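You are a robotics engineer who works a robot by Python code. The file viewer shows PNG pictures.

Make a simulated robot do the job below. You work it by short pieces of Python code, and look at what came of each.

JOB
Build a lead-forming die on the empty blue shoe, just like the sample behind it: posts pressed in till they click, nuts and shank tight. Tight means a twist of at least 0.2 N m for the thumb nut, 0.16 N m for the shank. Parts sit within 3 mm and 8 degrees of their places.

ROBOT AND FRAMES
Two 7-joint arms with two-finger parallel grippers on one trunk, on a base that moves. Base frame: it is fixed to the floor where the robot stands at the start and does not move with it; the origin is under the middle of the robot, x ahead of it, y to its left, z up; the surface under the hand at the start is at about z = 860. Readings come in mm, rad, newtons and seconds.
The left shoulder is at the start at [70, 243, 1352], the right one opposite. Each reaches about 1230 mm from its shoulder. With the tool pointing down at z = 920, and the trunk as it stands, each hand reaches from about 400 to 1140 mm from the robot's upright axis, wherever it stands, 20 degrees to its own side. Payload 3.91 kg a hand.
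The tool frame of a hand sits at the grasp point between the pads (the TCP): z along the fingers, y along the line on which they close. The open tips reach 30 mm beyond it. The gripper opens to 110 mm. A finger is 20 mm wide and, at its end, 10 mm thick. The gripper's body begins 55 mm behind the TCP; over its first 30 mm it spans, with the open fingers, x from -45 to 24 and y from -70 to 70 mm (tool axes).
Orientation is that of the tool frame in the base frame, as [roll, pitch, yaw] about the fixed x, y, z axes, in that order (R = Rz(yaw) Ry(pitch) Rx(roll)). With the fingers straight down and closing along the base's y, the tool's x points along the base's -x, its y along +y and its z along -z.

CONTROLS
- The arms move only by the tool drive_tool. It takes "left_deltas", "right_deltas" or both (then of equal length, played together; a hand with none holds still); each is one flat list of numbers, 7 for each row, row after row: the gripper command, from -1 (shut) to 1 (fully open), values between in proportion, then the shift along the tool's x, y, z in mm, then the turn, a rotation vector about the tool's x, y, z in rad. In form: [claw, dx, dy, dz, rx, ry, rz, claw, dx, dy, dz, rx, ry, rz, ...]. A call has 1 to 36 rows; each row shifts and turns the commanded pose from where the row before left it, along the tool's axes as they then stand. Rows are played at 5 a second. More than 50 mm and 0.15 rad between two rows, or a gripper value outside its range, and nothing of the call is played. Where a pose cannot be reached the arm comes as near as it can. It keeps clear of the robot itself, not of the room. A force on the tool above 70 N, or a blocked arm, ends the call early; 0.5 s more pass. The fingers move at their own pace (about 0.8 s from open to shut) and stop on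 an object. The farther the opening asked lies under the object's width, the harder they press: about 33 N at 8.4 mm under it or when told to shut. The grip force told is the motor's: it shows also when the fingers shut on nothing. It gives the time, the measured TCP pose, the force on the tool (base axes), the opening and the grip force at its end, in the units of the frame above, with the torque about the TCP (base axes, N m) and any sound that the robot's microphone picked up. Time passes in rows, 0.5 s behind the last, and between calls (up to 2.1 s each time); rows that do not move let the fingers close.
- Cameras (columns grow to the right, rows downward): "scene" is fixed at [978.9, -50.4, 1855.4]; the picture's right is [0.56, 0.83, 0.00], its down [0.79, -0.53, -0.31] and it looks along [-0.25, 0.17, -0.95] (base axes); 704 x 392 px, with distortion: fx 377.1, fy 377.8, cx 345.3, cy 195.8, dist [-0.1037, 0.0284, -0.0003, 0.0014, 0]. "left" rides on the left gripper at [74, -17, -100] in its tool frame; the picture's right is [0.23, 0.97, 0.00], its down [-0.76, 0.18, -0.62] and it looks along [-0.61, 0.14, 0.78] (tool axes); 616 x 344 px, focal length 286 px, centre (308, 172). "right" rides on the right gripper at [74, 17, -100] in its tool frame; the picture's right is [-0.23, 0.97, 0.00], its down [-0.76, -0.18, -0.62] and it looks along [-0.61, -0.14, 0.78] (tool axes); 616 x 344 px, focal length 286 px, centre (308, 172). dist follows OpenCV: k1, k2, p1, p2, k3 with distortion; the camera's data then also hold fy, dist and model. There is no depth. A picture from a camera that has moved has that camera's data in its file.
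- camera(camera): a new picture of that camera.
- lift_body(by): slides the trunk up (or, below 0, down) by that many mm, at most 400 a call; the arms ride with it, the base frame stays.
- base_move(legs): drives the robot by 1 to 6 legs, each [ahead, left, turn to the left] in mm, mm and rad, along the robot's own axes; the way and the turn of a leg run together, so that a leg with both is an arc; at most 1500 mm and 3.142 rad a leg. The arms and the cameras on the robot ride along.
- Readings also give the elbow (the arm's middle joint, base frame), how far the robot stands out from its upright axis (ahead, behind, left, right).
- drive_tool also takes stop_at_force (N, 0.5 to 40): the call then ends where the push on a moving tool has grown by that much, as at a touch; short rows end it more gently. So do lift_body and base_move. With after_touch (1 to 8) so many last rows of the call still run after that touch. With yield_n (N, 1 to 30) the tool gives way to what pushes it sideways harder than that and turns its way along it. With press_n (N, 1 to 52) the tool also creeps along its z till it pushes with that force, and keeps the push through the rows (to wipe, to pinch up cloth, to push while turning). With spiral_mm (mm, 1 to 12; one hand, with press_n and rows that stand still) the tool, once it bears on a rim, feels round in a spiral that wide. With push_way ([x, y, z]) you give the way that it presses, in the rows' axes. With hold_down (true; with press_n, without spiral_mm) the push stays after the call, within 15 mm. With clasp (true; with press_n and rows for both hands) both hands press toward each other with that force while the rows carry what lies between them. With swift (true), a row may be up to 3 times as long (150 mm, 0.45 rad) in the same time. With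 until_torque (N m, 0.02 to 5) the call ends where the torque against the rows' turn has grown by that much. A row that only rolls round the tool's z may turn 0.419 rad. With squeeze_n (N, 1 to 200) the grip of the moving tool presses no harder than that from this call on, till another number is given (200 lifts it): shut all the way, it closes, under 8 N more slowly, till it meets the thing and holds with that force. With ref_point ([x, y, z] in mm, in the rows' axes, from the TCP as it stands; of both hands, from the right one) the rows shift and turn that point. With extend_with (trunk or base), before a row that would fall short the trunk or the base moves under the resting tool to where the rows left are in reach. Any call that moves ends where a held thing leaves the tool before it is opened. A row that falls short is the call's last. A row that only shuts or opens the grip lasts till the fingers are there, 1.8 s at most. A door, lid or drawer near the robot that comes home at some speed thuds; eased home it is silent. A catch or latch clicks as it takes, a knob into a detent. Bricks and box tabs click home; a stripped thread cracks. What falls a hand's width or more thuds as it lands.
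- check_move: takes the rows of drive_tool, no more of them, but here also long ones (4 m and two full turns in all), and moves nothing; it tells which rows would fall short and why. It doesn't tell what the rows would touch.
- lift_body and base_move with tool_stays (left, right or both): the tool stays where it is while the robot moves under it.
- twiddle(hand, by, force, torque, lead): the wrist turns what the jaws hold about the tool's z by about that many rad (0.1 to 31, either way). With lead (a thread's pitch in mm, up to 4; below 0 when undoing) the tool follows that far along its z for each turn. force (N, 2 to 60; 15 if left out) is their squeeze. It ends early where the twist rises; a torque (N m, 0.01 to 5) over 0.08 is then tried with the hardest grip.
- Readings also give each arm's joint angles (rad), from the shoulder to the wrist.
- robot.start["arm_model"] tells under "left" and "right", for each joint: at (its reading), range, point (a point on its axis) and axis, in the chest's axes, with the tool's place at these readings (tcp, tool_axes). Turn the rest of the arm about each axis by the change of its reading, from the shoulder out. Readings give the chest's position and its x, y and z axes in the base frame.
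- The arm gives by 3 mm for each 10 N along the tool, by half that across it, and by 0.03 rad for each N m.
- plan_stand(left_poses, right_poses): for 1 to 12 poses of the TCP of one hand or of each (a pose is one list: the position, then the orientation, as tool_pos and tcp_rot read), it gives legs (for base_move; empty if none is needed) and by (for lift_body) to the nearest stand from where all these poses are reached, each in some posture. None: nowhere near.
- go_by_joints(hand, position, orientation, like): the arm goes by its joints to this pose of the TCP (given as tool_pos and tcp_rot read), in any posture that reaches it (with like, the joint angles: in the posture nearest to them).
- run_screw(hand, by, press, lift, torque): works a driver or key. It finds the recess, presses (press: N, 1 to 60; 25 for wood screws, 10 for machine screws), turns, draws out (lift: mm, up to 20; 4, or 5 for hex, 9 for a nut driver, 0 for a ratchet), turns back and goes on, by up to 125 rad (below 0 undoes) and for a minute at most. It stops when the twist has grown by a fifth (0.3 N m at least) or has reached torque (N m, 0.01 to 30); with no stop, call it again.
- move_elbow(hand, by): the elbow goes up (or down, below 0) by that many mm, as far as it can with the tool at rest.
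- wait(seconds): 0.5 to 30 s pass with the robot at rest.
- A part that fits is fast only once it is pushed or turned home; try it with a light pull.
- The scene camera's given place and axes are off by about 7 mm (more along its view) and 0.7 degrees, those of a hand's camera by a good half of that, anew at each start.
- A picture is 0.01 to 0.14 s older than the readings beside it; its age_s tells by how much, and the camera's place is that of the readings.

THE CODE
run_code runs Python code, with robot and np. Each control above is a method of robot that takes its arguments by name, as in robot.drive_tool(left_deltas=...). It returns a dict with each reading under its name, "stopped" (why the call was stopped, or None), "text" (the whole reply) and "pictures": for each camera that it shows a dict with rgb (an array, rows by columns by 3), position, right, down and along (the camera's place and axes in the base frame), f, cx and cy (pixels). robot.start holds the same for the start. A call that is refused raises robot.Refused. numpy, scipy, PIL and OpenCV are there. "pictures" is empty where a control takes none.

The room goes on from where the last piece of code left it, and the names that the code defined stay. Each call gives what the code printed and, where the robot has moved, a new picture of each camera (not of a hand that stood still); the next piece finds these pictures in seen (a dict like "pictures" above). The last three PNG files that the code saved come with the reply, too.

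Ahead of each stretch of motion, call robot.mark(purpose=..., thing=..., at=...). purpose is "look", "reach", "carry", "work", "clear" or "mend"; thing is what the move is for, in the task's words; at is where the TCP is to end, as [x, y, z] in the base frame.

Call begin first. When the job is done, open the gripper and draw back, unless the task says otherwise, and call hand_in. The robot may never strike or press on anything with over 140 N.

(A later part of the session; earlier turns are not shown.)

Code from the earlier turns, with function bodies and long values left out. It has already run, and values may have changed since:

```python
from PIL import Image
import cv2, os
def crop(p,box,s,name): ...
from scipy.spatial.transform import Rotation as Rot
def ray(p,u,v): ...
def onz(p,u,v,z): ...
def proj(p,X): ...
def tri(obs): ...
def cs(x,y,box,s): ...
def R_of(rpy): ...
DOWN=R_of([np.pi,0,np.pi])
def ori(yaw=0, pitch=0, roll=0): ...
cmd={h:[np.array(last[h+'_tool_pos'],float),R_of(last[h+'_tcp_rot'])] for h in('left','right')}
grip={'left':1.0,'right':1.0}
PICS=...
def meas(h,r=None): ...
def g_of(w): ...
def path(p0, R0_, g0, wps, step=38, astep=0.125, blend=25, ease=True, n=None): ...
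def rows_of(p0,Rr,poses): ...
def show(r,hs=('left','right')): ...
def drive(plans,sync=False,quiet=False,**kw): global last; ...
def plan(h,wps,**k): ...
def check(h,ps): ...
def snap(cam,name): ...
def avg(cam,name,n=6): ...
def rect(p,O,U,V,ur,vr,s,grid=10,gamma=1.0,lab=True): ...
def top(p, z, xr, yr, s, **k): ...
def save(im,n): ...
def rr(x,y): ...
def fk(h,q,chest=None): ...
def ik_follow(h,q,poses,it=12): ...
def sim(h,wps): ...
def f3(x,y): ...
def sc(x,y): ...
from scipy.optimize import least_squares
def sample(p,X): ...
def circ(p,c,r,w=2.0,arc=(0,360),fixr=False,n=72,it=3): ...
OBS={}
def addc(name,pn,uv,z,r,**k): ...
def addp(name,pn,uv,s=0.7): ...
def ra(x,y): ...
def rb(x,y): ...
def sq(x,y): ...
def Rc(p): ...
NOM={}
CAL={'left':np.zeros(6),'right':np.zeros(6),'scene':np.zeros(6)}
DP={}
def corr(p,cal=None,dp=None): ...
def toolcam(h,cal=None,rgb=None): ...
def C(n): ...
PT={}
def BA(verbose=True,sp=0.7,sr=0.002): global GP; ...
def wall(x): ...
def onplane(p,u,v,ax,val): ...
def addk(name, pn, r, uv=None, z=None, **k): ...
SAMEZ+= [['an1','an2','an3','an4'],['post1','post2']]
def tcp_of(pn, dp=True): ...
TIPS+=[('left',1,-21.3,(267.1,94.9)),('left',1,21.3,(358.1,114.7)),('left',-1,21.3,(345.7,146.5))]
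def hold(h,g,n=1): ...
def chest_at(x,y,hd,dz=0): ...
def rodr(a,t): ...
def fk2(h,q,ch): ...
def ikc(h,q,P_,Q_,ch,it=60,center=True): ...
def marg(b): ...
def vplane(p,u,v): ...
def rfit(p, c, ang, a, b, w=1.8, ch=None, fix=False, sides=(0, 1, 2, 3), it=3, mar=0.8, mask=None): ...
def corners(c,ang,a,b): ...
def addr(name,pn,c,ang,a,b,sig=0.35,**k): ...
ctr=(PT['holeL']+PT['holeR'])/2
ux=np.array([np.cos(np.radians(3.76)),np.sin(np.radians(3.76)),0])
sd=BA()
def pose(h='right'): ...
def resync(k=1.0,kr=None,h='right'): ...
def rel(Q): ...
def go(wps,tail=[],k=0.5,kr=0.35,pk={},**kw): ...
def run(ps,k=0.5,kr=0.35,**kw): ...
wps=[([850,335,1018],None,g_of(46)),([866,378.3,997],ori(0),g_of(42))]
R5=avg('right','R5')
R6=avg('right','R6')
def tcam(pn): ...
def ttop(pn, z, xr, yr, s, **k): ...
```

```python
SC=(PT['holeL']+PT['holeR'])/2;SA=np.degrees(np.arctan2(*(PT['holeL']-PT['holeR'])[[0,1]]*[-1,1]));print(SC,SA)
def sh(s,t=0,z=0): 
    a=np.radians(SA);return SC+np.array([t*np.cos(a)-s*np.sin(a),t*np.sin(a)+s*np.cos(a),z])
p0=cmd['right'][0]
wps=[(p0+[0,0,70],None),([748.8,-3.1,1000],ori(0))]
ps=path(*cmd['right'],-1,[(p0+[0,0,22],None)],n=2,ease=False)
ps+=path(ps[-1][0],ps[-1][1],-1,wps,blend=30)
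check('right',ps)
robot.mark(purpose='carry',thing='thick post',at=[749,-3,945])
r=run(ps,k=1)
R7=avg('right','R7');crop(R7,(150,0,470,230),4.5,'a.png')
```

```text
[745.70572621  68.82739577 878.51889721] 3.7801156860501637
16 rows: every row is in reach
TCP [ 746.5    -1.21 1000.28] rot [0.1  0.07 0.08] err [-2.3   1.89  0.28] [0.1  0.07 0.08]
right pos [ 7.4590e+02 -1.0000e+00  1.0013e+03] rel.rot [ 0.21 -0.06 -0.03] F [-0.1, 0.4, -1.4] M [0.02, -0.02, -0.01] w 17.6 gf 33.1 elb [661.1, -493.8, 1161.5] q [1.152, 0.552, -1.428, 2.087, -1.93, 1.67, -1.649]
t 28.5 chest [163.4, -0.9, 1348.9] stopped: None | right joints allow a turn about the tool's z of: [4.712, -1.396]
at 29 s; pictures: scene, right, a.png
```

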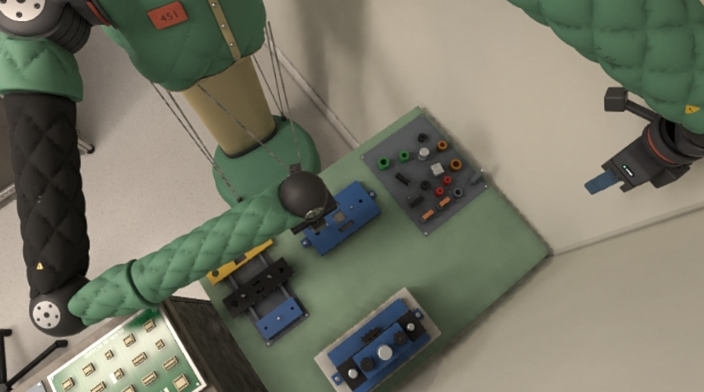

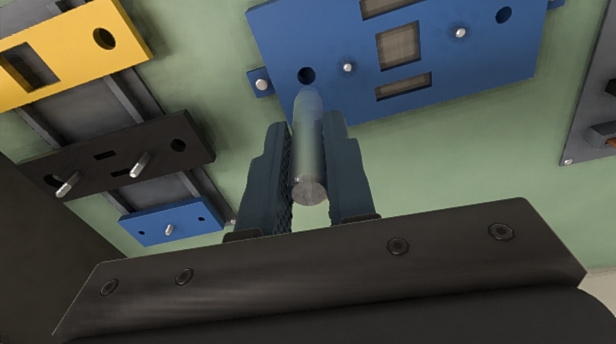

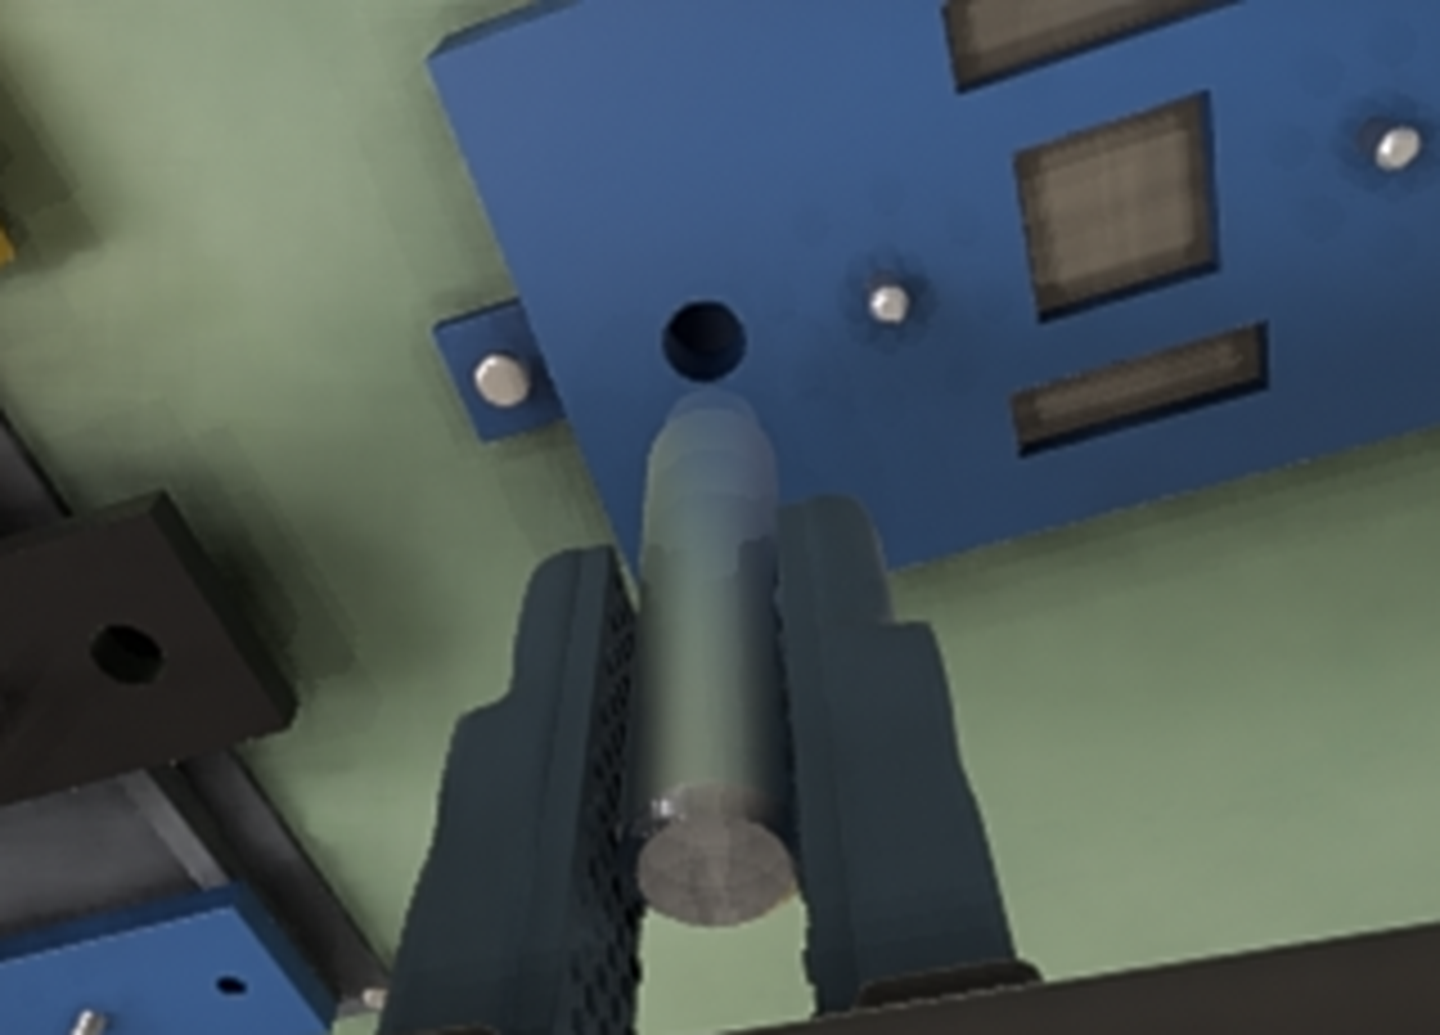

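```python
def reg(pn,sp=0.7,sr=0.002):
    ks=[k for k in OBS if k[1]==pn and k[0] in PT];X=np.array([PT[k[0]] for k in ks]);U=np.array([OBS[k][0] for k in ks]);S=np.array([OBS[k][1] for k in ks])[:,None]
    f=lambda d:np.r_[((proj(corr(PICS[pn],dp=d),X)-U)/S).ravel(),d/[sp,sp,sp,sr,sr,sr]]
    s=least_squares(f,np.zeros(6),loss='soft_l1',x_scale=[1,1,1,.003,.003,.003]);DP[pn]=s.x
    T,Q=tcp_of(pn);print('reg',pn,len(ks),'dp',s.x[:3].round(2),np.degrees(s.x[3:]).round(2),'rms',np.sqrt(np.mean((proj(C(pn),X)-U)**2)).round(2),'TCP',T.round(2),rel(Q));return T,Q
def overlay(p,curves,box,s,gamma=0.7):
    im=Image.fromarray(p['rgb']).crop(box);im=np.array(im.resize((int(im.width*s),int(im.height*s)),Image.BICUBIC));im=(255*(im/255.)**gamma).astype(np.uint8)
    for X in curves:
        uv=(proj(p,X)+0.5-np.array(box[:2]))*s-0.5
        for q in uv:
            if np.abs(q).max()<1e4: cv2.circle(im,(int(round(q[0]*8)),int(round(q[1]*8))),9,(255,0,255),-1,cv2.LINE_AA,3)
    return im
def ring(c,r,ax=(0,0,1),n=28):
    ax=np.array(ax,float);ax/=np.linalg.norm(ax);u=np.cross(ax,[0,1,0]);u/=np.linalg.norm(u);v=np.cross(ax,u);a=np.linspace(0,2*np.pi,n,endpoint=False)
    return np.array(c,float)+r*(np.cos(a)[:,None]*u+np.sin(a)[:,None]*v)
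for n,r_ in [('holeL',5),('holeR',6.8),('earR',5),('yelL',7.2),('blkL',7)]: addk(n,'R7',r_)
addr('pkA','R7',sh(0),SA,14.5,15.5,ch=(0,0,1));addr('pkF','R7',sh(0,32),SA,6.5,22.5,ch=(0,0,1))
for n,r_ in [('red1',10.2),('red2',10.2)]: addk(n,'R6',r_);addk(n,'R5',r_)
addk('nut2','R6',3.2);addk('boltFR','R5',4);addk('boltFR','R7',4)
addk('post2','R6',5,uv=(150+930/3,478/3),w=1.2);addk('post2','R5',5,uv=(1043/2.5,222/2.5),w=1.2)
TIPS+=[('right',1,-20.9,(659/2.5-.3,315/2.5-.3)),('right',-1,-20.9,(686/2.5-.3,386/2.5-.3)),('right',1,20.9,(865/2.5-.3,269/2.5-.3))]
sd=BA();SC=(PT['holeL']+PT['holeR'])/2;print(SC,PT['holeR'],PT['post2'],tcp_of('R7')[0])
save(overlay(tcam('R7'),[ring([-1.7,-0.3,-15],6.8),ring([-1.7,-0.3,-13],8.8),ring([-1.7,-0.3,67],8.8),ring([-1.7,-0.3,80],6.5)],(270,60,350,215),9,0.6),'a.png')
```

```text
holeL R7 [739.79 140.43 878.52] r 5.13 e 0.09 d [-1.17 -0.29  0.  ]
holeR R7 [749.72  -2.72 878.52] r 6.95 e 0.15 d [-0.74  0.35  0.  ]
earR R7 [752.36 -42.58 866.11] r 4.86 e 0.13 d [-0.81  0.51  0.  ]
yelL R7 [ 689.17 -138.03  879.88] r 7.23 e 0.11 d [-0.33  0.54  0.  ]
blkL R7 [ 783.27 -131.11  882.65] r 6.79 e 0.16 d [-0.77  0.73  0.  ]
pkA R7 [744.64  68.66 878.52] [ 4.03 14.35 15.45  0.11]
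pkF R7 [776.39  71.01 878.52] [ 3.86  6.36 22.35  0.16]
red1 R6 [821.68 373.72 889.  ] r 10.06 e 0.25 d [-0.64  1.87  0.  ]
red1 R5 [821.96 372.99 889.  ] r 10.18 e 0.24 d [-0.36  1.15  0.  ]
red2 R6 [835.64 336.27 888.99] r 10.04 e 0.11 d [-0.78  2.08  0.  ]
red2 R5 [836.   335.52 888.99] r 10.08 e 0.16 d [-0.41  1.32  0.  ]
nut2 R6 [798.64 317.82 879.54] r 3.12 e 0.1 d [-0.5   2.31  0.  ]
boltFR R5 [907.65 242.1  863.67] r 3.31 e 0.12 d [-0.56  1.88  0.  ]
boltFR R7 [906.1  239.97 863.67] r 3.4 e 0.35 d [-2.11 -0.25  0.  ]
post2 R6 [861.79 438.07 958.62] r 5.11 e 0.1 d [0.36 2.46 0.  ]
post2 R5 [860.3  436.45 958.62] r 6.87 e 0.24 d [-1.13  0.84  0.  ]
L0 rms 0.12 [] [-1.103e-01  3.436e-01 -1.349e-01  3.000e-04  3.000e-04  5.000e-04]
L1 rms 0.15 [] [-3.046e-01  5.755e-01  3.496e-01  6.000e-04  2.000e-04  0.000e+00]
L2 rms 0.15 [] [-3.200e-02  1.242e-01 -2.803e-01  4.000e-04  2.000e-04 -1.000e-04]
R0 rms 0.24 [] [ 2.172e-01 -3.471e-01  7.480e-01 -4.000e-04 -1.900e-03 -1.000e-03]
R2 rms 0.2 [] [ 0.3053  0.2084 -0.6739  0.      0.0007  0.0007]
R3 rms 0.21 [] [-5.403e-01  3.838e-01  7.300e-02 -9.000e-04  1.000e-04  1.400e-03]
R4 rms 0.17 [] [-1.861e-01  3.080e-01 -3.567e-01  1.000e-04  2.000e-04  2.000e-04]
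R5 rms 0.07 [] [ 7.060e-02 -4.353e-01  4.663e-01  2.000e-04  9.000e-04 -1.000e-03]
R6 rms 0.11 [] [ 2.3570e-01 -1.2566e+00 -5.6850e-01 -1.5000e-03 -6.0000e-04  1.3000e-03]
R7 rms 0.06 [] [ 0.3826 -0.1579  0.3901  0.0006 -0.0007 -0.0012]
S1 rms 0.3 [('yNR', [0.0, -1.1])] [0. 0. 0. 0. 0. 0.]
left tips [[0.1, 0.1], [-0.3, -0.1], [-0.3, 0.2], [-0.1, 0.5], [0.2, -0.0], [-0.1, -0.4], [0.1, 0.1]] scr [[-0.0, 0.1], [0.0, 0.0], [-0.0, -0.2], [0.0, 0.0]]
right tips [[0.0, -0.4], [0.0, 0.2], [0.4, 0.3], [-0.0, -1.6], [-0.1, -0.4], [0.3, 0.4], [-0.6, 0.3]] scr [[0.1, -0.4], [-0.1, 0.0], [0.0, 0.3], [0.0, 0.1]]
left [-0.96  0.72  9.19] [-0.61  0.17  0.19] sd [0.23 0.48 0.68] [0.15 0.09 0.05]
right [ 0.4  -2.44 -2.3 ] [-0.36 -0.04  0.34] sd [0.23 0.49 0.7 ] [0.14 0.08 0.05]
scene [-5.35 -3.38  4.82] [ 0.08 -0.47 -0.7 ] sd [4.75 4.89 1.75] [0.28 0.26 0.1 ]
GP [ 23.33 -63.6   45.58  25.03   9.55  29.96   0.57] cost 47.22092522056089
[745.52271577  68.98181486 878.11684328] [750.35531455  -2.96660967 878.1200285 ] [859.86346008 435.6588692  960.49796748] [ 746.88193121   -1.37249426 1000.66888514]
at 29 s; pictures: a.png
```

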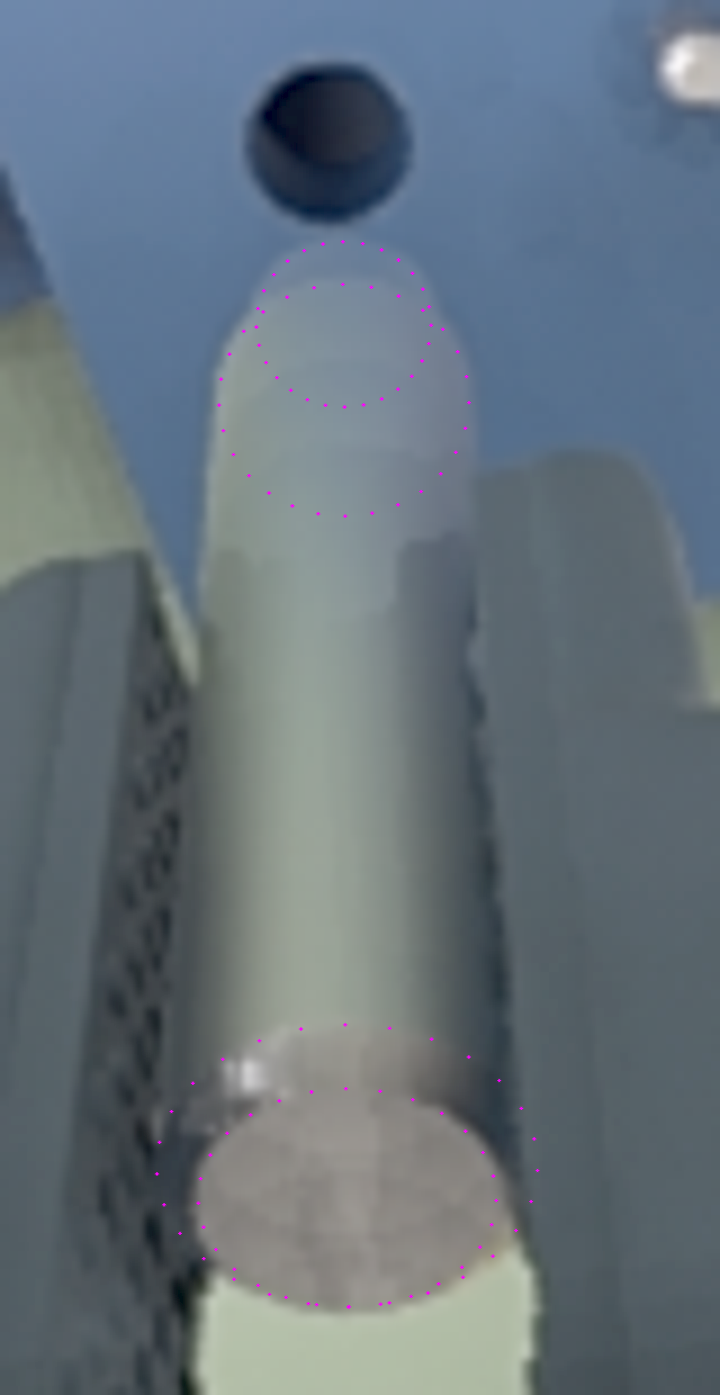

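```python
def setcmd(pn,kr=0.4):
    T,Q=tcp_of(pn);cmd['right']=[T,Rot.from_rotvec(kr*(Q*cmd['right'][1].inv()).as_rotvec())*cmd['right'][1]]
setcmd('R7')
r=go([([748.66,-2.67,963],ori(0))],pk=dict(step=20),k=1)
R8=avg('right','R8')
for n,r_ in [('earR',5),('yelL',7.2),('blkL',7)]: addk(n,'R8',r_)
addr('pkA','R8',sh(0),SA,14.5,15.5,ch=(0,0,1));addr('pkF','R8',sh(0,32),SA,6.5,22.5,ch=(0,0,1))
T,Q=reg('R8');print('spigot',T+Q.apply([-1.7,-0.3,80]),'hole',PT['holeR'])
crop(R8,(150,0,470,230),4,'a.png')
```

```text
TCP [750.11  -3.32 962.02] rot [ 0.21 -0.06  0.  ] err [ 1.45 -0.65 -0.98] [ 0.21 -0.06  0.  ]
right pos [750.4  -4.1 962.6] rel.rot [ 0.21 -0.06 -0.03] F [0.9, -0.7, -1.3] M [0.01, 0.01, 0.01] w 17.6 gf 33.4 elb [653.0, -495.6, 1144.3] q [1.117, 0.555, -1.459, 2.058, -1.983, 1.627, -1.676]
t 29.7 chest [163.4, -0.8, 1348.9] stopped: None | right joints allow a turn about the tool's z of: [4.887, -1.396]
earR R8 [752.93 -42.26 865.76] r 4.89 e 0.15 d [-0.06  0.74  0.  ]
yelL R8 [ 689.44 -137.59  879.7 ] r 7.32 e 0.1 d [0.05 1.04 0.  ]
blkL R8 [ 783.64 -130.85  882.34] r 6.94 e 0.11 d [-0.29  0.99  0.  ]
pkA R8 [745.47  69.22 878.12] [ 3.82 14.42 15.53  0.09]
pkF R8 [777.3   71.5  878.12] [ 3.69  6.39 22.46  0.13]
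reg R8 11 dp [-0.13 -0.42  0.33] [-0.09  0.01  0.02] rms 0.08 TCP [749.98  -3.75 962.35] [ 0.13 -0.06  0.02]
spigot [751.75692774  -3.87038617 882.35045146] hole [750.35531455  -2.96660967 878.1200285 ]
at 30 s; pictures: scene, right, a.png
```

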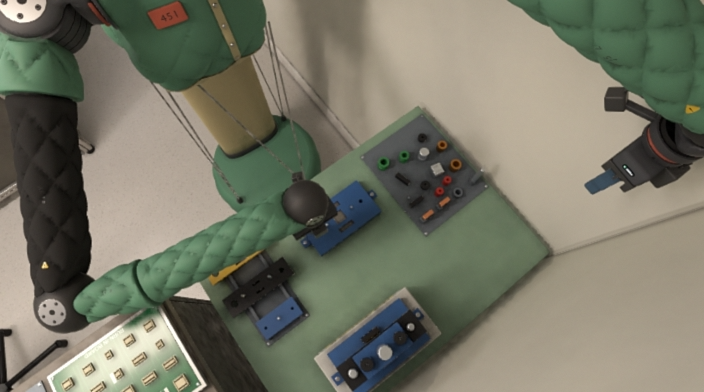

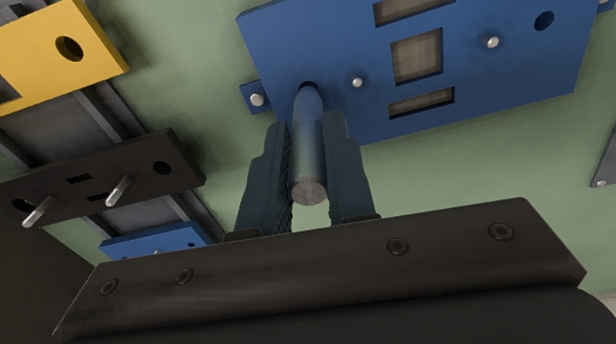

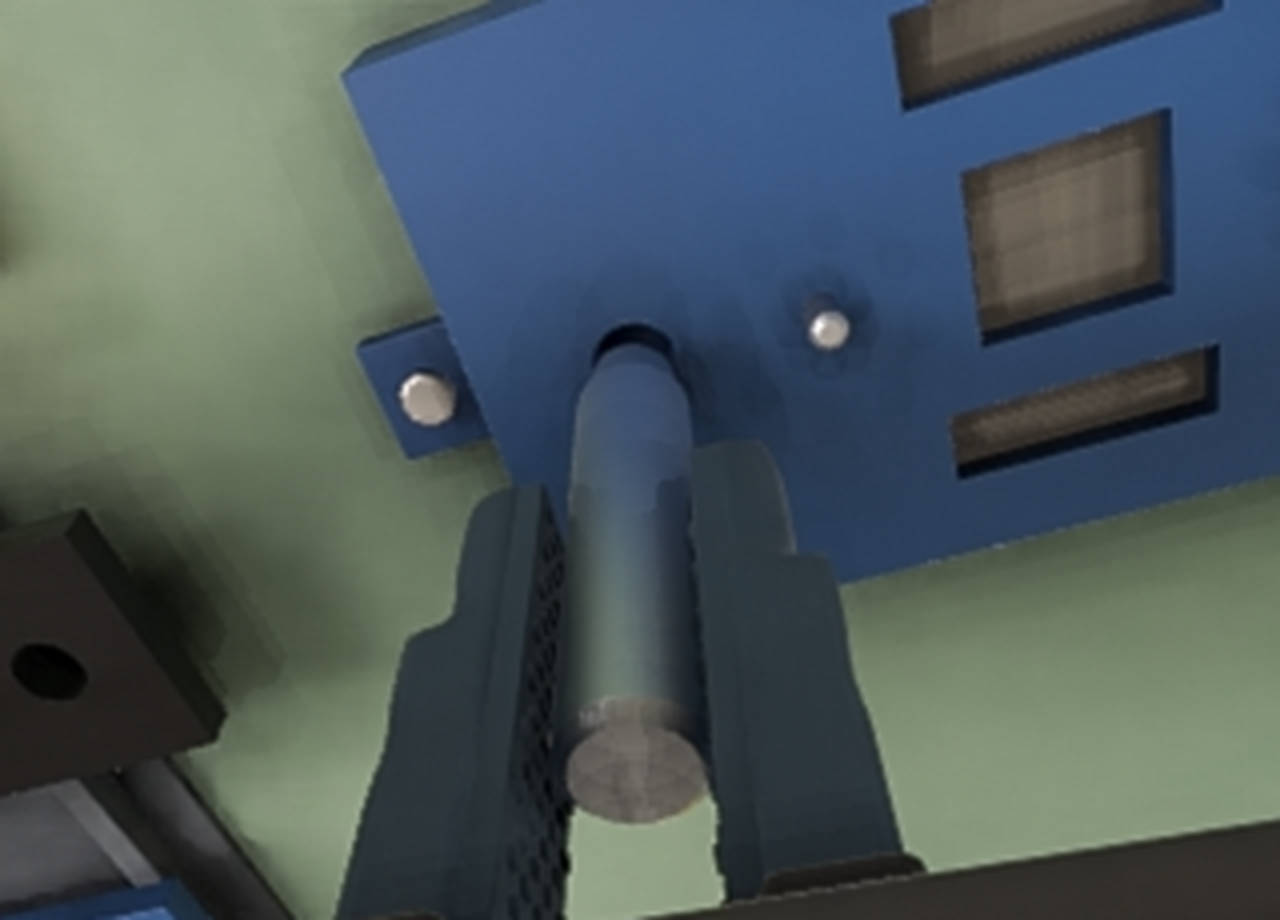

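```python
setcmd('R8')
robot.mark(purpose='work',thing='thick post',at=[748.6,-2.8,945])
x,y=748.6,-2.85
ps=[(np.array([x,y,z]),ori(0),-1) for z in (961,958.5,956,953,950,947)]
r=run(ps,k=0,stop_at_force=6)
```

```text
TCP [750.07  -1.9  948.1 ] rot [ 0.07 -0.1  -0.01] err [1.47 0.95 1.1 ] [ 0.07 -0.1  -0.01]
right pos [749.4  -3.1 947.1] rel.rot [ 0.21 -0.06 -0.03] F [0.5, 0.5, -1.6] M [-0.01, 0.0, -0.01] w 17.6 gf 32.6 elb [650.2, -494.5, 1140.0] q [1.103, 0.553, -1.473, 2.046, -2.002, 1.613, -1.679]
t 31.3 chest [163.5, -0.7, 1348.9] stopped: None | right joints allow a turn about the tool's z of: [4.887, -1.396]
at 31 s; pictures: scene, right
```

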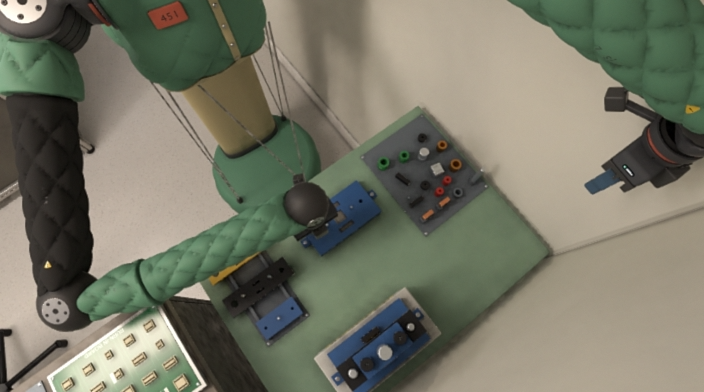

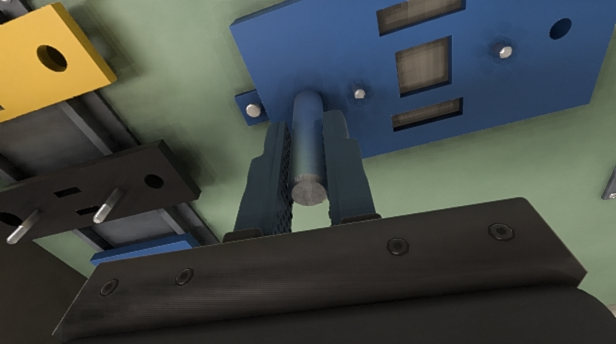

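```python
r=run(hold('right',-1,8),k=1,press_n=35)
print(r['text'])
```

```text
TCP [748.47  -2.84 940.21] rot [-0.   -0.24 -0.18] err [-0.13  0.01 -6.79] [-0.03 -0.21 -0.18]
right pos [748.5  -3.  939.6] rel.rot [-0.09 -0.23 -0.15] F [-2.5, -7.5, 34.2] M [-0.01, 0.03, 0.01] w 17.7 gf 33.0 elb [650.5, -492.7, 1134.9] q [1.098, 0.55, -1.48, 2.032, -2.014, 1.604, -1.684]
t 33.1 chest [161.3, -2.6, 1349.2] stopped: None | right joints allow a turn about the tool's z of: [4.887, -1.396] / heard: snap
clock: 33.1
left_tool_pos: [1022.8, 393.4, 1340.0]
left_tcp_rot: [-3.139, -0.002, -3.139]
left_ft_force: [-0.4, 0.8, -0.2]
left_mean force: [0.02, -0.02, -0.14]
left_moment: [-0.01, 0.0, -0.02]
left_width: 40.3
left_grip_force: 0.0
left_joint angles: [2.334, -0.264, 2.463, 1.452, 0.702, 1.192, 2.478]
left_elbow: [620.8, 124.3, 1696.6]
right_tool_pos: [748.5, -3.0, 939.6]
right_tcp_rot: [-3.14, 0.004, 3.139]
right_ft_force: [-2.5, -7.5, 34.2]
right_mean force: [-0.57, -3.82, 22.26]
right_moment: [-0.01, 0.03, 0.01]
right_width: 17.7
right_grip_force: 33.0
right_joint angles: [1.098, 0.55, -1.48, 2.032, -2.014, 1.604, -1.684]
right_elbow: [650.5, -492.7, 1134.9]
right joints allow a turn about the tool's z of: [4.887, -1.396]
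trunk travel left (down, up): [-797.0, 143.0]
robot x, y, heading: [149.9, 0.5, -0.001]
stands out: [939.0, 270.0, 460.0, 574.0]
chest position: [161.3, -2.6, 1349.2]
chest axes: [[1.0, -0.0001, -0.0078], [0.0001, 1.0, 0.0014], [0.0078, -0.0014, 1.0]]
heard: snap
at 33 s; pictures: scene, right
```

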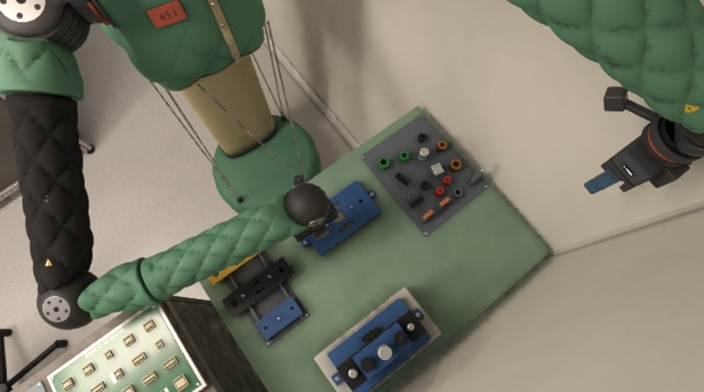

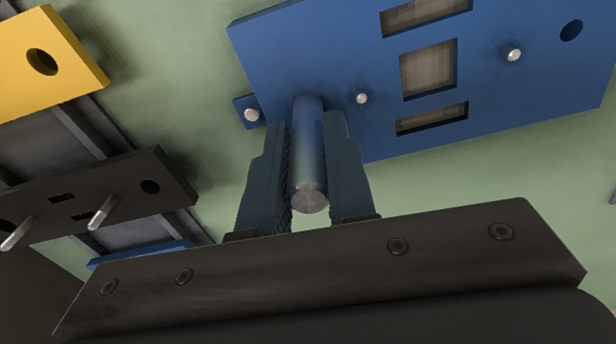

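```python
last=robot.wait(seconds=0.5);show(last,('right',));print(last['right_mean force'],pose()[0])
R9=avg('right','R9')
for n,r_ in [('earR',5),('yelL',7.2),('blkL',7),('holeL',5)]: addk(n,'R9',r_)
addr('pkA','R9',sh(0),SA,14.5,15.5,ch=(0,0,1));addr('pkF','R9',sh(0,32),SA,6.5,22.5,ch=(0,0,1))
T,Q=reg('R9')
save(overlay(C('R9'),[ring(sh(-72,0,81),6.8),ring(sh(-72,0,79),8.8),ring(sh(-72,0,0),8.8)],(270,70,350,225),8,0.6),'a.png')
```

```text
right pos [748.5  -3.  939.6] rel.rot [-0.09 -0.23 -0.15] F [-3.2, -6.4, 32.8] M [0.02, 0.0, -0.05] w 17.7 gf 33.0 elb [650.5, -492.7, 1134.9] q [1.098, 0.55, -1.48, 2.032, -2.014, 1.604, -1.684]
t 33.6 chest [161.1, -2.7, 1349.1] stopped: None | 
[-2.56, -6.59, 33.23] [748.47036617  -2.8402917  940.2124024 ]
earR R9 [752.03 -42.96 865.76] r 4.94 e 0.24 d [-0.96  0.03  0.  ]
yelL R9 [ 688.1  -138.99  879.7 ] r 7.42 e 0.1 d [-1.29 -0.36  0.  ]
blkL R9 [ 782.86 -132.06  882.34] r 6.96 e 0.13 d [-1.07 -0.22  0.  ]
holeL R9 [739.93 141.43 878.11] r 5.23 e 0.09 d [-0.76  0.5   0.  ]
pkA R9 [744.63  69.16 878.12] [ 3.68 14.53 15.64  0.08]
pkF R9 [776.62  71.3  878.12] [ 3.74  6.38 22.54  0.14]
reg R9 12 dp [ 1.09 -0.17 -0.54] [-0.   -0.04  0.09] rms 0.13 TCP [749.56  -3.01 939.67] [-0.01 -0.28 -0.09]
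at 34 s; pictures: scene, a.png
```

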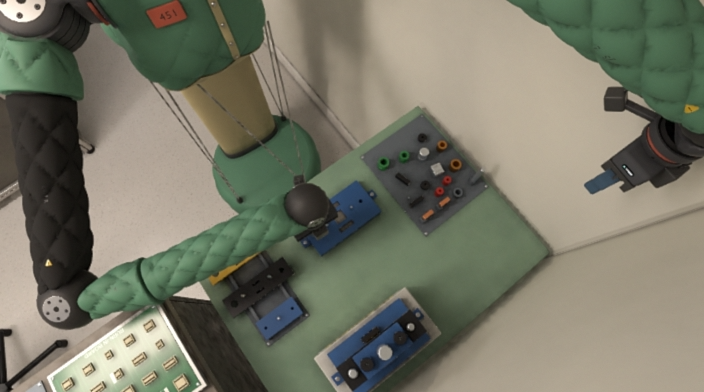

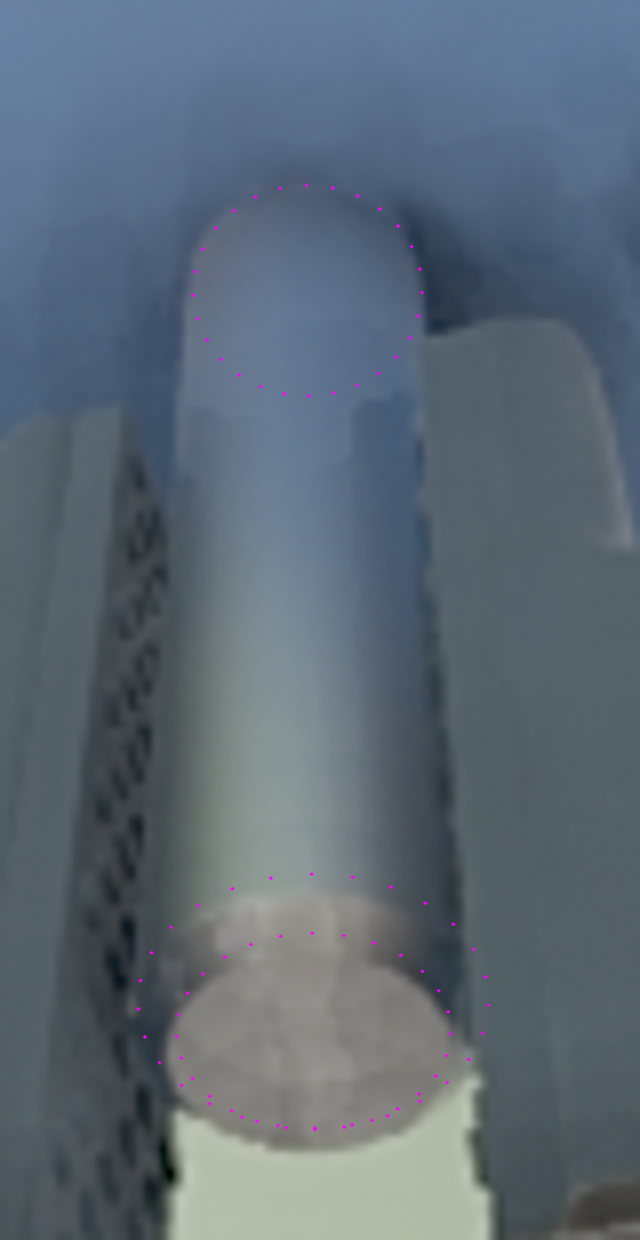

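```python
def dz(d,n=1,g=None,**kw):
    p,Q=cmd['right'];g=grip['right'] if g is None else g
    return run([(p+[0,0,d*(i+1)/n],Q,g) for i in range(n)],k=0,kr=0,**kw)
robot.mark(purpose='work',thing='thick post (light test pull)',at=[749,-3,941])
r=dz(2)
F=r['right_ft_force'][2]
if F>10:
    r=dz((F+6)*0.3,n=3)
```

```text
TCP [748.42  -2.89 940.24] rot [ 0.01 -0.27 -0.16] err [-0.04 -0.05 -1.97] [-0.01 -0.16 -0.09]
right pos [748.5  -3.  939.6] rel.rot [-0.09 -0.23 -0.15] F [1.0, -2.7, 27.2] M [-0.05, -0.03, -0.02] w 17.4 gf 32.7 elb [650.5, -492.7, 1134.9] q [1.098, 0.552, -1.482, 2.033, -2.016, 1.602, -1.682]
t 34.3 chest [160.9, -1.7, 1350.3] stopped: None | right joints allow a turn about the tool's z of: [4.887, -1.396]
TCP [748.54  -2.91 940.28] rot [-0.   -0.22 -0.16] err [  0.07  -0.07 -11.89] [-0.01 -0.11 -0.1 ]
right pos [748.5  -3.  939.6] rel.rot [-0.09 -0.11 -0.15] F [-0.4, -3.0, 1.2] M [0.09, -0.15, 0.0] w 17.4 gf 32.9 elb [650.5, -492.7, 1134.9] q [1.1, 0.552, -1.482, 2.039, -2.014, 1.604, -1.679]
t 35.0 chest [163.8, -1.6, 1349.3] stopped: None | right joints allow a turn about the tool's z of: [4.887, -1.396]
at 35 s; pictures: scene
```

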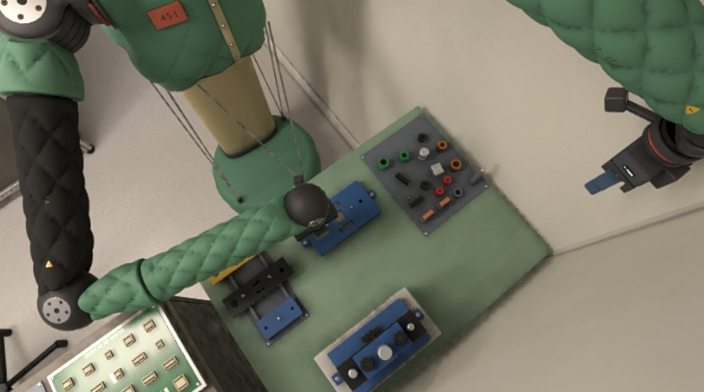

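```python
r=dz(2.8,n=1)
```

```text
TCP [748.53  -2.99 940.28] rot [ 0.01 -0.22 -0.16] err [  0.07  -0.15 -14.69] [-0.   -0.11 -0.1 ]
right pos [748.6  -3.1 939.6] rel.rot [-0.09 -0.11 -0.15] F [-0.1, 1.0, -3.4] M [0.12, -0.19, 0.03] w 17.4 gf 32.6 elb [650.3, -495.1, 1138.4] q [1.1, 0.553, -1.482, 2.04, -2.014, 1.604, -1.679]
t 35.6 chest [163.8, -0.1, 1349.1] stopped: None | right joints allow a turn about the tool's z of: [4.887, -1.396]
at 36 s; pictures: scene
```

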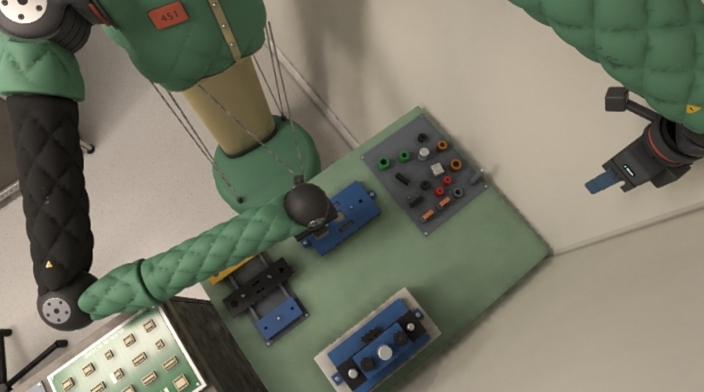

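```python
cmd['right']=[np.array([748.6,-2.9,941.5]),ori(0)]
YW=SA-90
QL=ori(YW,-30);zl=QL.apply([0,0,1]);print(zl,QL.apply([1,0,0]))
G2=np.array([860.8,436.2,937]);pre=G2-62*zl
def wallgap(ps):
    pts=np.array([[97,19,-109],[90,35,-95],[90,0,-95],[24,57,-55],[24,-57,-55],[-45,57,-55],[-45,-57,-55],[10,40,30],[10,-40,30]],float)
    return min(min(wall(x[0])-x[1] for x in p+Q.apply(pts)) for p,Q,g in ps)
def leave(wps,g,up,**k):
    p,Q=cmd['right'];ps=[(p.copy(),Q,g)]
    return ps,path(p,Q,g,[(p+[0,0,up],None)]+wps,**k)
o,ps=leave([([835,330,1015],ori(YW*0.85,-24),g_of(38)),(pre,QL,g_of(36))],g_of(40),72,blend=22)
print('wall gap',wallgap(ps+[(G2,QL,0)]));check('right',o+ps)
robot.mark(purpose='clear',thing='thick post',at=[749,-3,1012])
run(o,k=0,kr=0)
robot.mark(purpose='reach',thing='thin post',at=list(G2))
r=run(ps,k=0.4)
R10=avg('right','R10');crop(R10,(0,0,616,280),2.5,'a.png')
save(top(C('R10'),958.6,(840,885),(410,460),14,grid=5,gamma=0.8),'b.png')
```

```text
[-0.03296381  0.4989122  -0.8660254 ] [-0.05709499  0.86414129  0.5       ]
wall gap 27.354931990827026
18 rows: every row is in reach
TCP [750.17  -3.02 941.43] rot [-0.08 -0.01 -0.14] err [ 1.57 -0.12 -0.07] [-0.08 -0.01 -0.14]
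right pos [748.7  -3.7 941.5] rel.rot [-0.15 -0.06 -0.21] F [-0.1, 0.2, -0.3] M [-0.01, -0.01, 0.03] w 40.4 gf 0.1 elb [650.3, -495.1, 1138.4] q [1.101, 0.552, -1.482, 2.039, -2.011, 1.607, -1.679]
t 36.4 chest [165.1, -0.7, 1349.4] stopped: None | right joints allow a turn about the tool's z of: [4.887, -1.396]
TCP [862.38 407.12 988.84] rot [ 8.000e-02  2.978e+01 -8.624e+01] err [-0.47  1.85 -1.86] [-0.21 -0.08 -0.06]
right pos [861.2 406.6 988.3] rel.rot [  0.15  29.85 -86.21] F [-0.4, 0.1, 0.1] M [0.03, 0.03, -0.02] w 36.6 gf 0.0 elb [676.3, -150.0, 1072.3] q [0.998, -0.112, -1.197, 1.335, -2.063, 1.311, -0.389]
t 41.1 chest [163.7, 2.8, 1348.3] stopped: None | right joints allow a turn about the tool's z of: [2.443, -2.618]
at 41 s; pictures: scene, right, a.png, b.png
```

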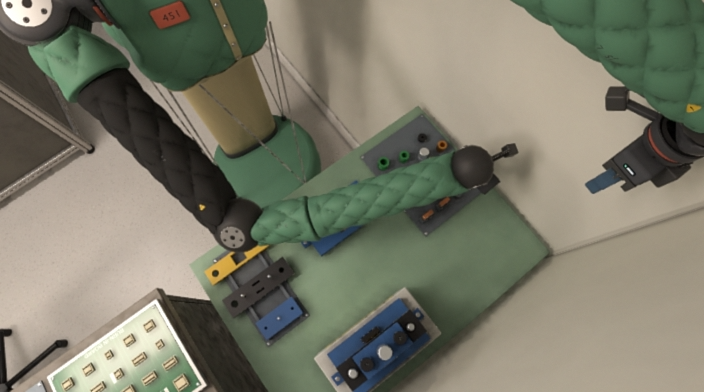

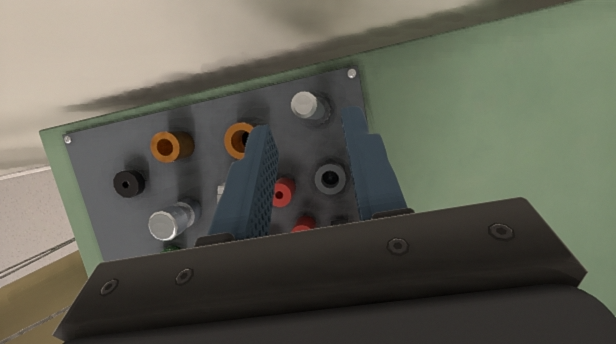

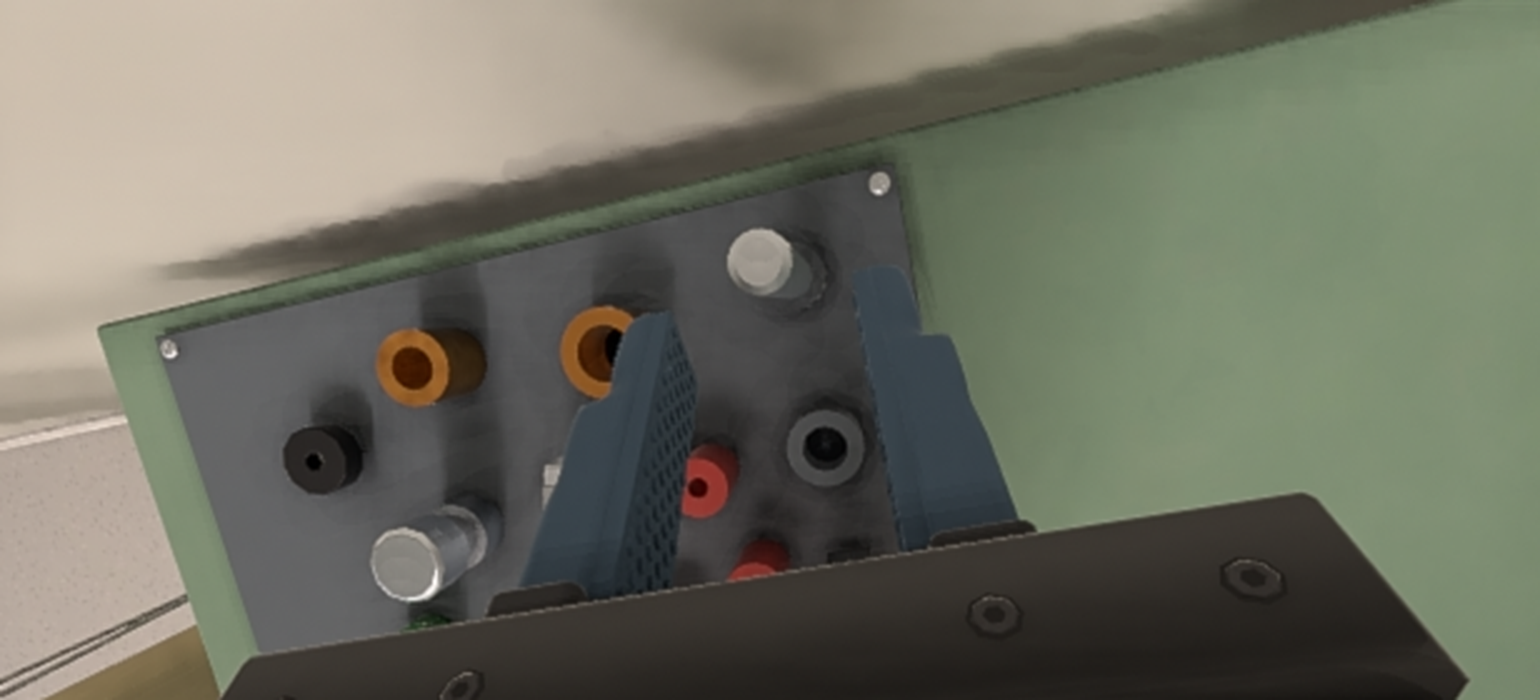

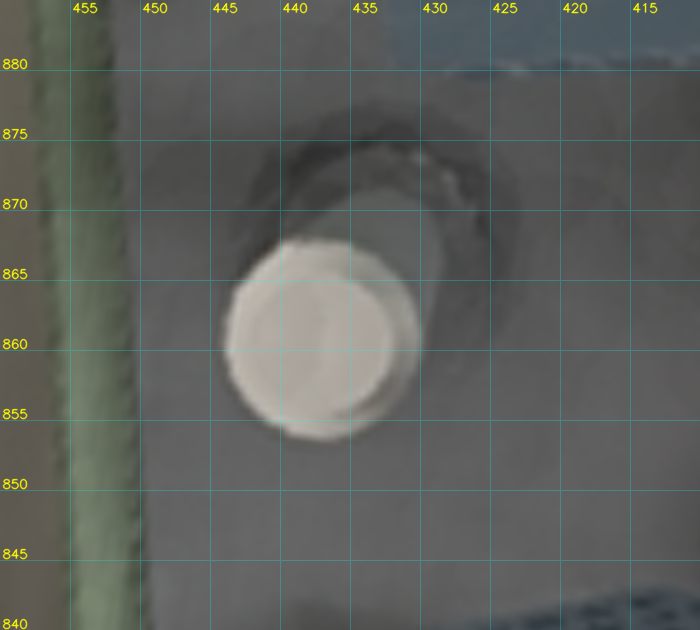

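```python
for n,r_ in [('boltFL',3.5),('boltNL',3.5),('bush1',13.1),('nut1',3.1),('red1',3.3)]: addk(n,'R10',r_,w=1.5)
addk('post2','R10',7,w=1.2);addk('shank','R10',12.9,w=2)
sd=BA(False)
for n in ['post2','bush1','bush2','shank','nut1','holeL','holeR']: print(n,PT[n].round(2))
print(tcp_of('R10')[0],CAL['right'].round(4))
o=ik_follow('right',[1.101,0.552,-1.482,2.039,-2.011,1.607,-1.679],ps);print('model',o[-1][0].round(2),o[-1][1].round())
def segd(a,b,P_):
    t=np.clip((P_-a)@(b-a)/((b-a)@(b-a)),0,1);return np.linalg.norm(a+t[:,None]*(b-a)-P_,axis=1).min()
CAB=np.array([[699+0.0655*k,-378-k,1009] for k in range(0,400,10)]+[[699+k,-378+0.0655*k,1009] for k in range(0,400,10)],float)
def armcheck(ps,dieH=961):
    o=ik_follow('right',last['right_joint angles'],ps,it=6);die=np.array([sh(s,0,dieH-878) for s in range(-80,81,10)]);m=[]
    off=np.array(last['right_elbow'])-fk('right',last['right_joint angles'])[2][3]
    for q,e,d,a in o:
        pts=fk('right',q)[2]+off;m.append([min(segd(pts[3],pts[5],X),segd(pts[1],pts[3],X)) for X in (CAB,die)])
    m=np.array(m);print('axis gap to cabinet/die',m.min(0).round(),'end elbow',(o[-1][1]+off).round(),'q',o[-1][0].round(2))
armcheck(plan('right',[(G2,QL),(G2+[0,0,68],None),(sh(72,0,120),None),(sh(72,0,58),None)]))
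```

```text
boltFL R10 [892.92 463.91 863.03] r 3.58 e 0.11 d [-0.65  0.01  0.  ]
boltNL R10 [615.6  445.81 863.02] r 3.55 e 0.13 d [-0.73  1.15  0.  ]
bush1 R10 [730.97 425.28 888.62] r 12.91 e 0.12 d [0.06 0.82 0.  ]
nut1 R10 [678.26 396.71 878.88] r 2.56 e 0.13 d [-0.12  1.05  0.  ]
red1 R10 [821.74 373.42 888.87] r 3.02 e 0.07 d [-0.17  1.02  0.  ]
post2 R10 [861.02 436.82 960.5 ] r 6.93 e 0.1 d [1.16 1.16 0.  ]
shank R10 [725.03 362.11 905.5 ] r 12.66 e 0.36 d [0.12 0.69 0.  ]
post2 [860.76 436.34 959.3 ]
bush1 [730.88 424.58 888.54]
bush2 [798.34 420.67 888.55]
shank [724.94 361.42 905.4 ]
nut1 [678.29 395.86 878.87]
holeL [740.55 141.05 878.22]
holeR [750.2   -2.83 878.25]
[862.31620968 406.6054988  988.96895429] [ 3.8400e-01 -2.2707e+00 -2.3614e+00 -5.7000e-03 -6.0000e-04  5.8000e-03]
model [ 1.   -0.11 -1.19  1.31 -2.04  1.3  -0.41] [ 677. -144. 1073.]
axis gap to cabinet/die [ 67. 120.] end elbow [ 592. -425. 1000.] q [ 0.79  0.4  -1.18  1.95 -2.07  1.33 -0.33]
at 41 s; pictures: none, as the robot has not moved
```

```python
robot.mark(purpose='reach',thing='thin post',at=[860.8,436.4,937])
last=robot.move_elbow(hand='right',by=130);show(last,('right',));T,Q=pose();print(T,rel(Q),cmd['right'][0])
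R11=avg('right','R11')
for n,r_ in [('boltFL',3.5),('boltNL',3.5),('bush1',13.1),('red1',3.1),('post2',7)]: addk(n,'R11',r_,w=1.5)
reg('R11')
armcheck(plan('right',[(G2,QL),(G2+[0,0,68],None),(sh(72,0,120),None),(sh(72,0,58),None)]))
```

```text
right pos [861.6 406.5 988.1] rel.rot [  0.15  29.79 -86.15] F [0.5, -0.6, -0.3] M [0.02, 0.02, -0.01] w 36.6 gf 0.0 elb [737.4, -173.8, 1210.7] q [1.309, -0.058, -1.606, 1.335, -1.698, 0.984, -0.274]
t 42.5 chest [166.0, 3.9, 1350.5] stopped: None | 
[862.68357925 407.04830661 988.61991281] [  0.14  29.78 -86.28] [862.65628228 406.00852036 989.95101219]
boltFL R11 [892.75 464.07 863.27] r 3.56 e 0.11 d [-0.21  0.7   0.  ]
boltNL R11 [615.31 445.84 863.26] r 3.49 e 0.17 d [-0.64  0.91  0.  ]
bush1 R11 [730.48 425.35 888.54] r 13.01 e 0.11 d [-0.4   0.77  0.  ]
red1 R11 [821.61 373.41 888.8 ] r 2.98 e 0.11 d [-0.21  0.84  0.  ]
post2 R11 [860.73 437.01 959.3 ] r 6.97 e 0.23 d [-0.04  0.67  0.  ]
reg R11 5 dp [ 0.05 -0.66 -0.07] [-0.03 -0.07  0.03] rms 0.06 TCP [862.73 406.39 988.56] [  0.23  29.74 -86.21]
axis gap to cabinet/die [163. 140.] end elbow [ 691. -449. 1187.] q [ 1.25  0.46 -1.7   1.95 -1.89  0.9  -0.13]
at 43 s; pictures: scene
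```

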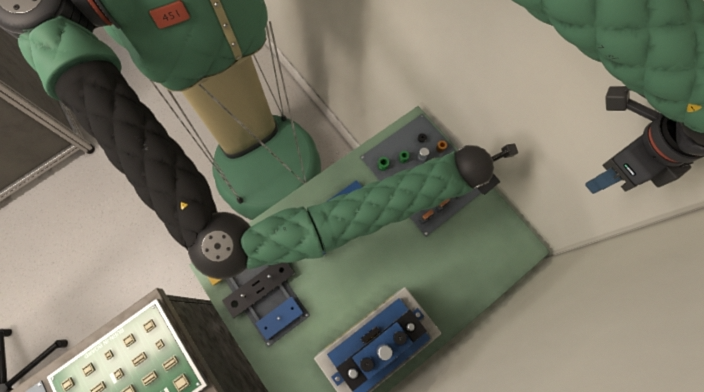

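```python
cmd['right'][0]=0.5*(cmd['right'][0]+tcp_of('R11')[0])
G2=np.array([860.8,436.2,937.5])
r=go([(G2,QL,g_of(30))],tail=[-1],pk=dict(step=22),k=0.5)
R12=avg('right','R12')
for n,r_ in [('boltFL',3.5),('boltNL',3.5),('bush1',13.1)]: addk(n,'R12',r_,w=1.5)
T,Q=reg('R12')
c,r_,e=circ(C('R12'),PT['post2']+[0,0,-1],7,w=1.5);print(c,r_,e,'in tool',Q.inv().apply(c-T))
crop(R12,(150,0,470,230),4,'a.png')
```

```text
TCP [860.78 434.8  936.92] rot [-7.000e-02  3.002e+01 -8.625e+01] err [-0.02 -1.4  -0.58] [0.01 0.07 0.01]
right pos [861.1 434.6 935.3] rel.rot [ -0.09  30.02 -86.09] F [-0.2, 0.8, 0.1] M [0.0, 0.0, -0.01] w 13.4 gf 33.1 elb [725.4, -137.6, 1181.3] q [1.251, -0.12, -1.628, 1.227, -1.714, 0.942, -0.323]
t 44.5 chest [166.1, 4.2, 1350.4] stopped: None | right joints allow a turn about the tool's z of: [3.491, -2.618]
boltFL R12 [892.57 463.75 863.27] r 3.55 e 0.09 d [-0.39  0.38  0.  ]
boltNL R12 [614.39 445.42 863.26] r 3.57 e 0.22 d [-1.56  0.48  0.  ]
bush1 R12 [729.63 424.84 888.54] r 13.03 e 0.1 d [-1.25  0.26  0.  ]
reg R12 3 dp [ 0.45 -0.33 -0.76] [-0.01 -0.02  0.03] rms 0.06 TCP [861.23 434.47 936.16] [-5.000e-02  3.001e+01 -8.621e+01]
[861.17083956 436.95806746 958.29870203] 6.5847153437669075 0.3716235254763284 in tool [ 13.22937614   0.09183312 -17.92729002]
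at 45 s; pictures: scene, right, a.png
```

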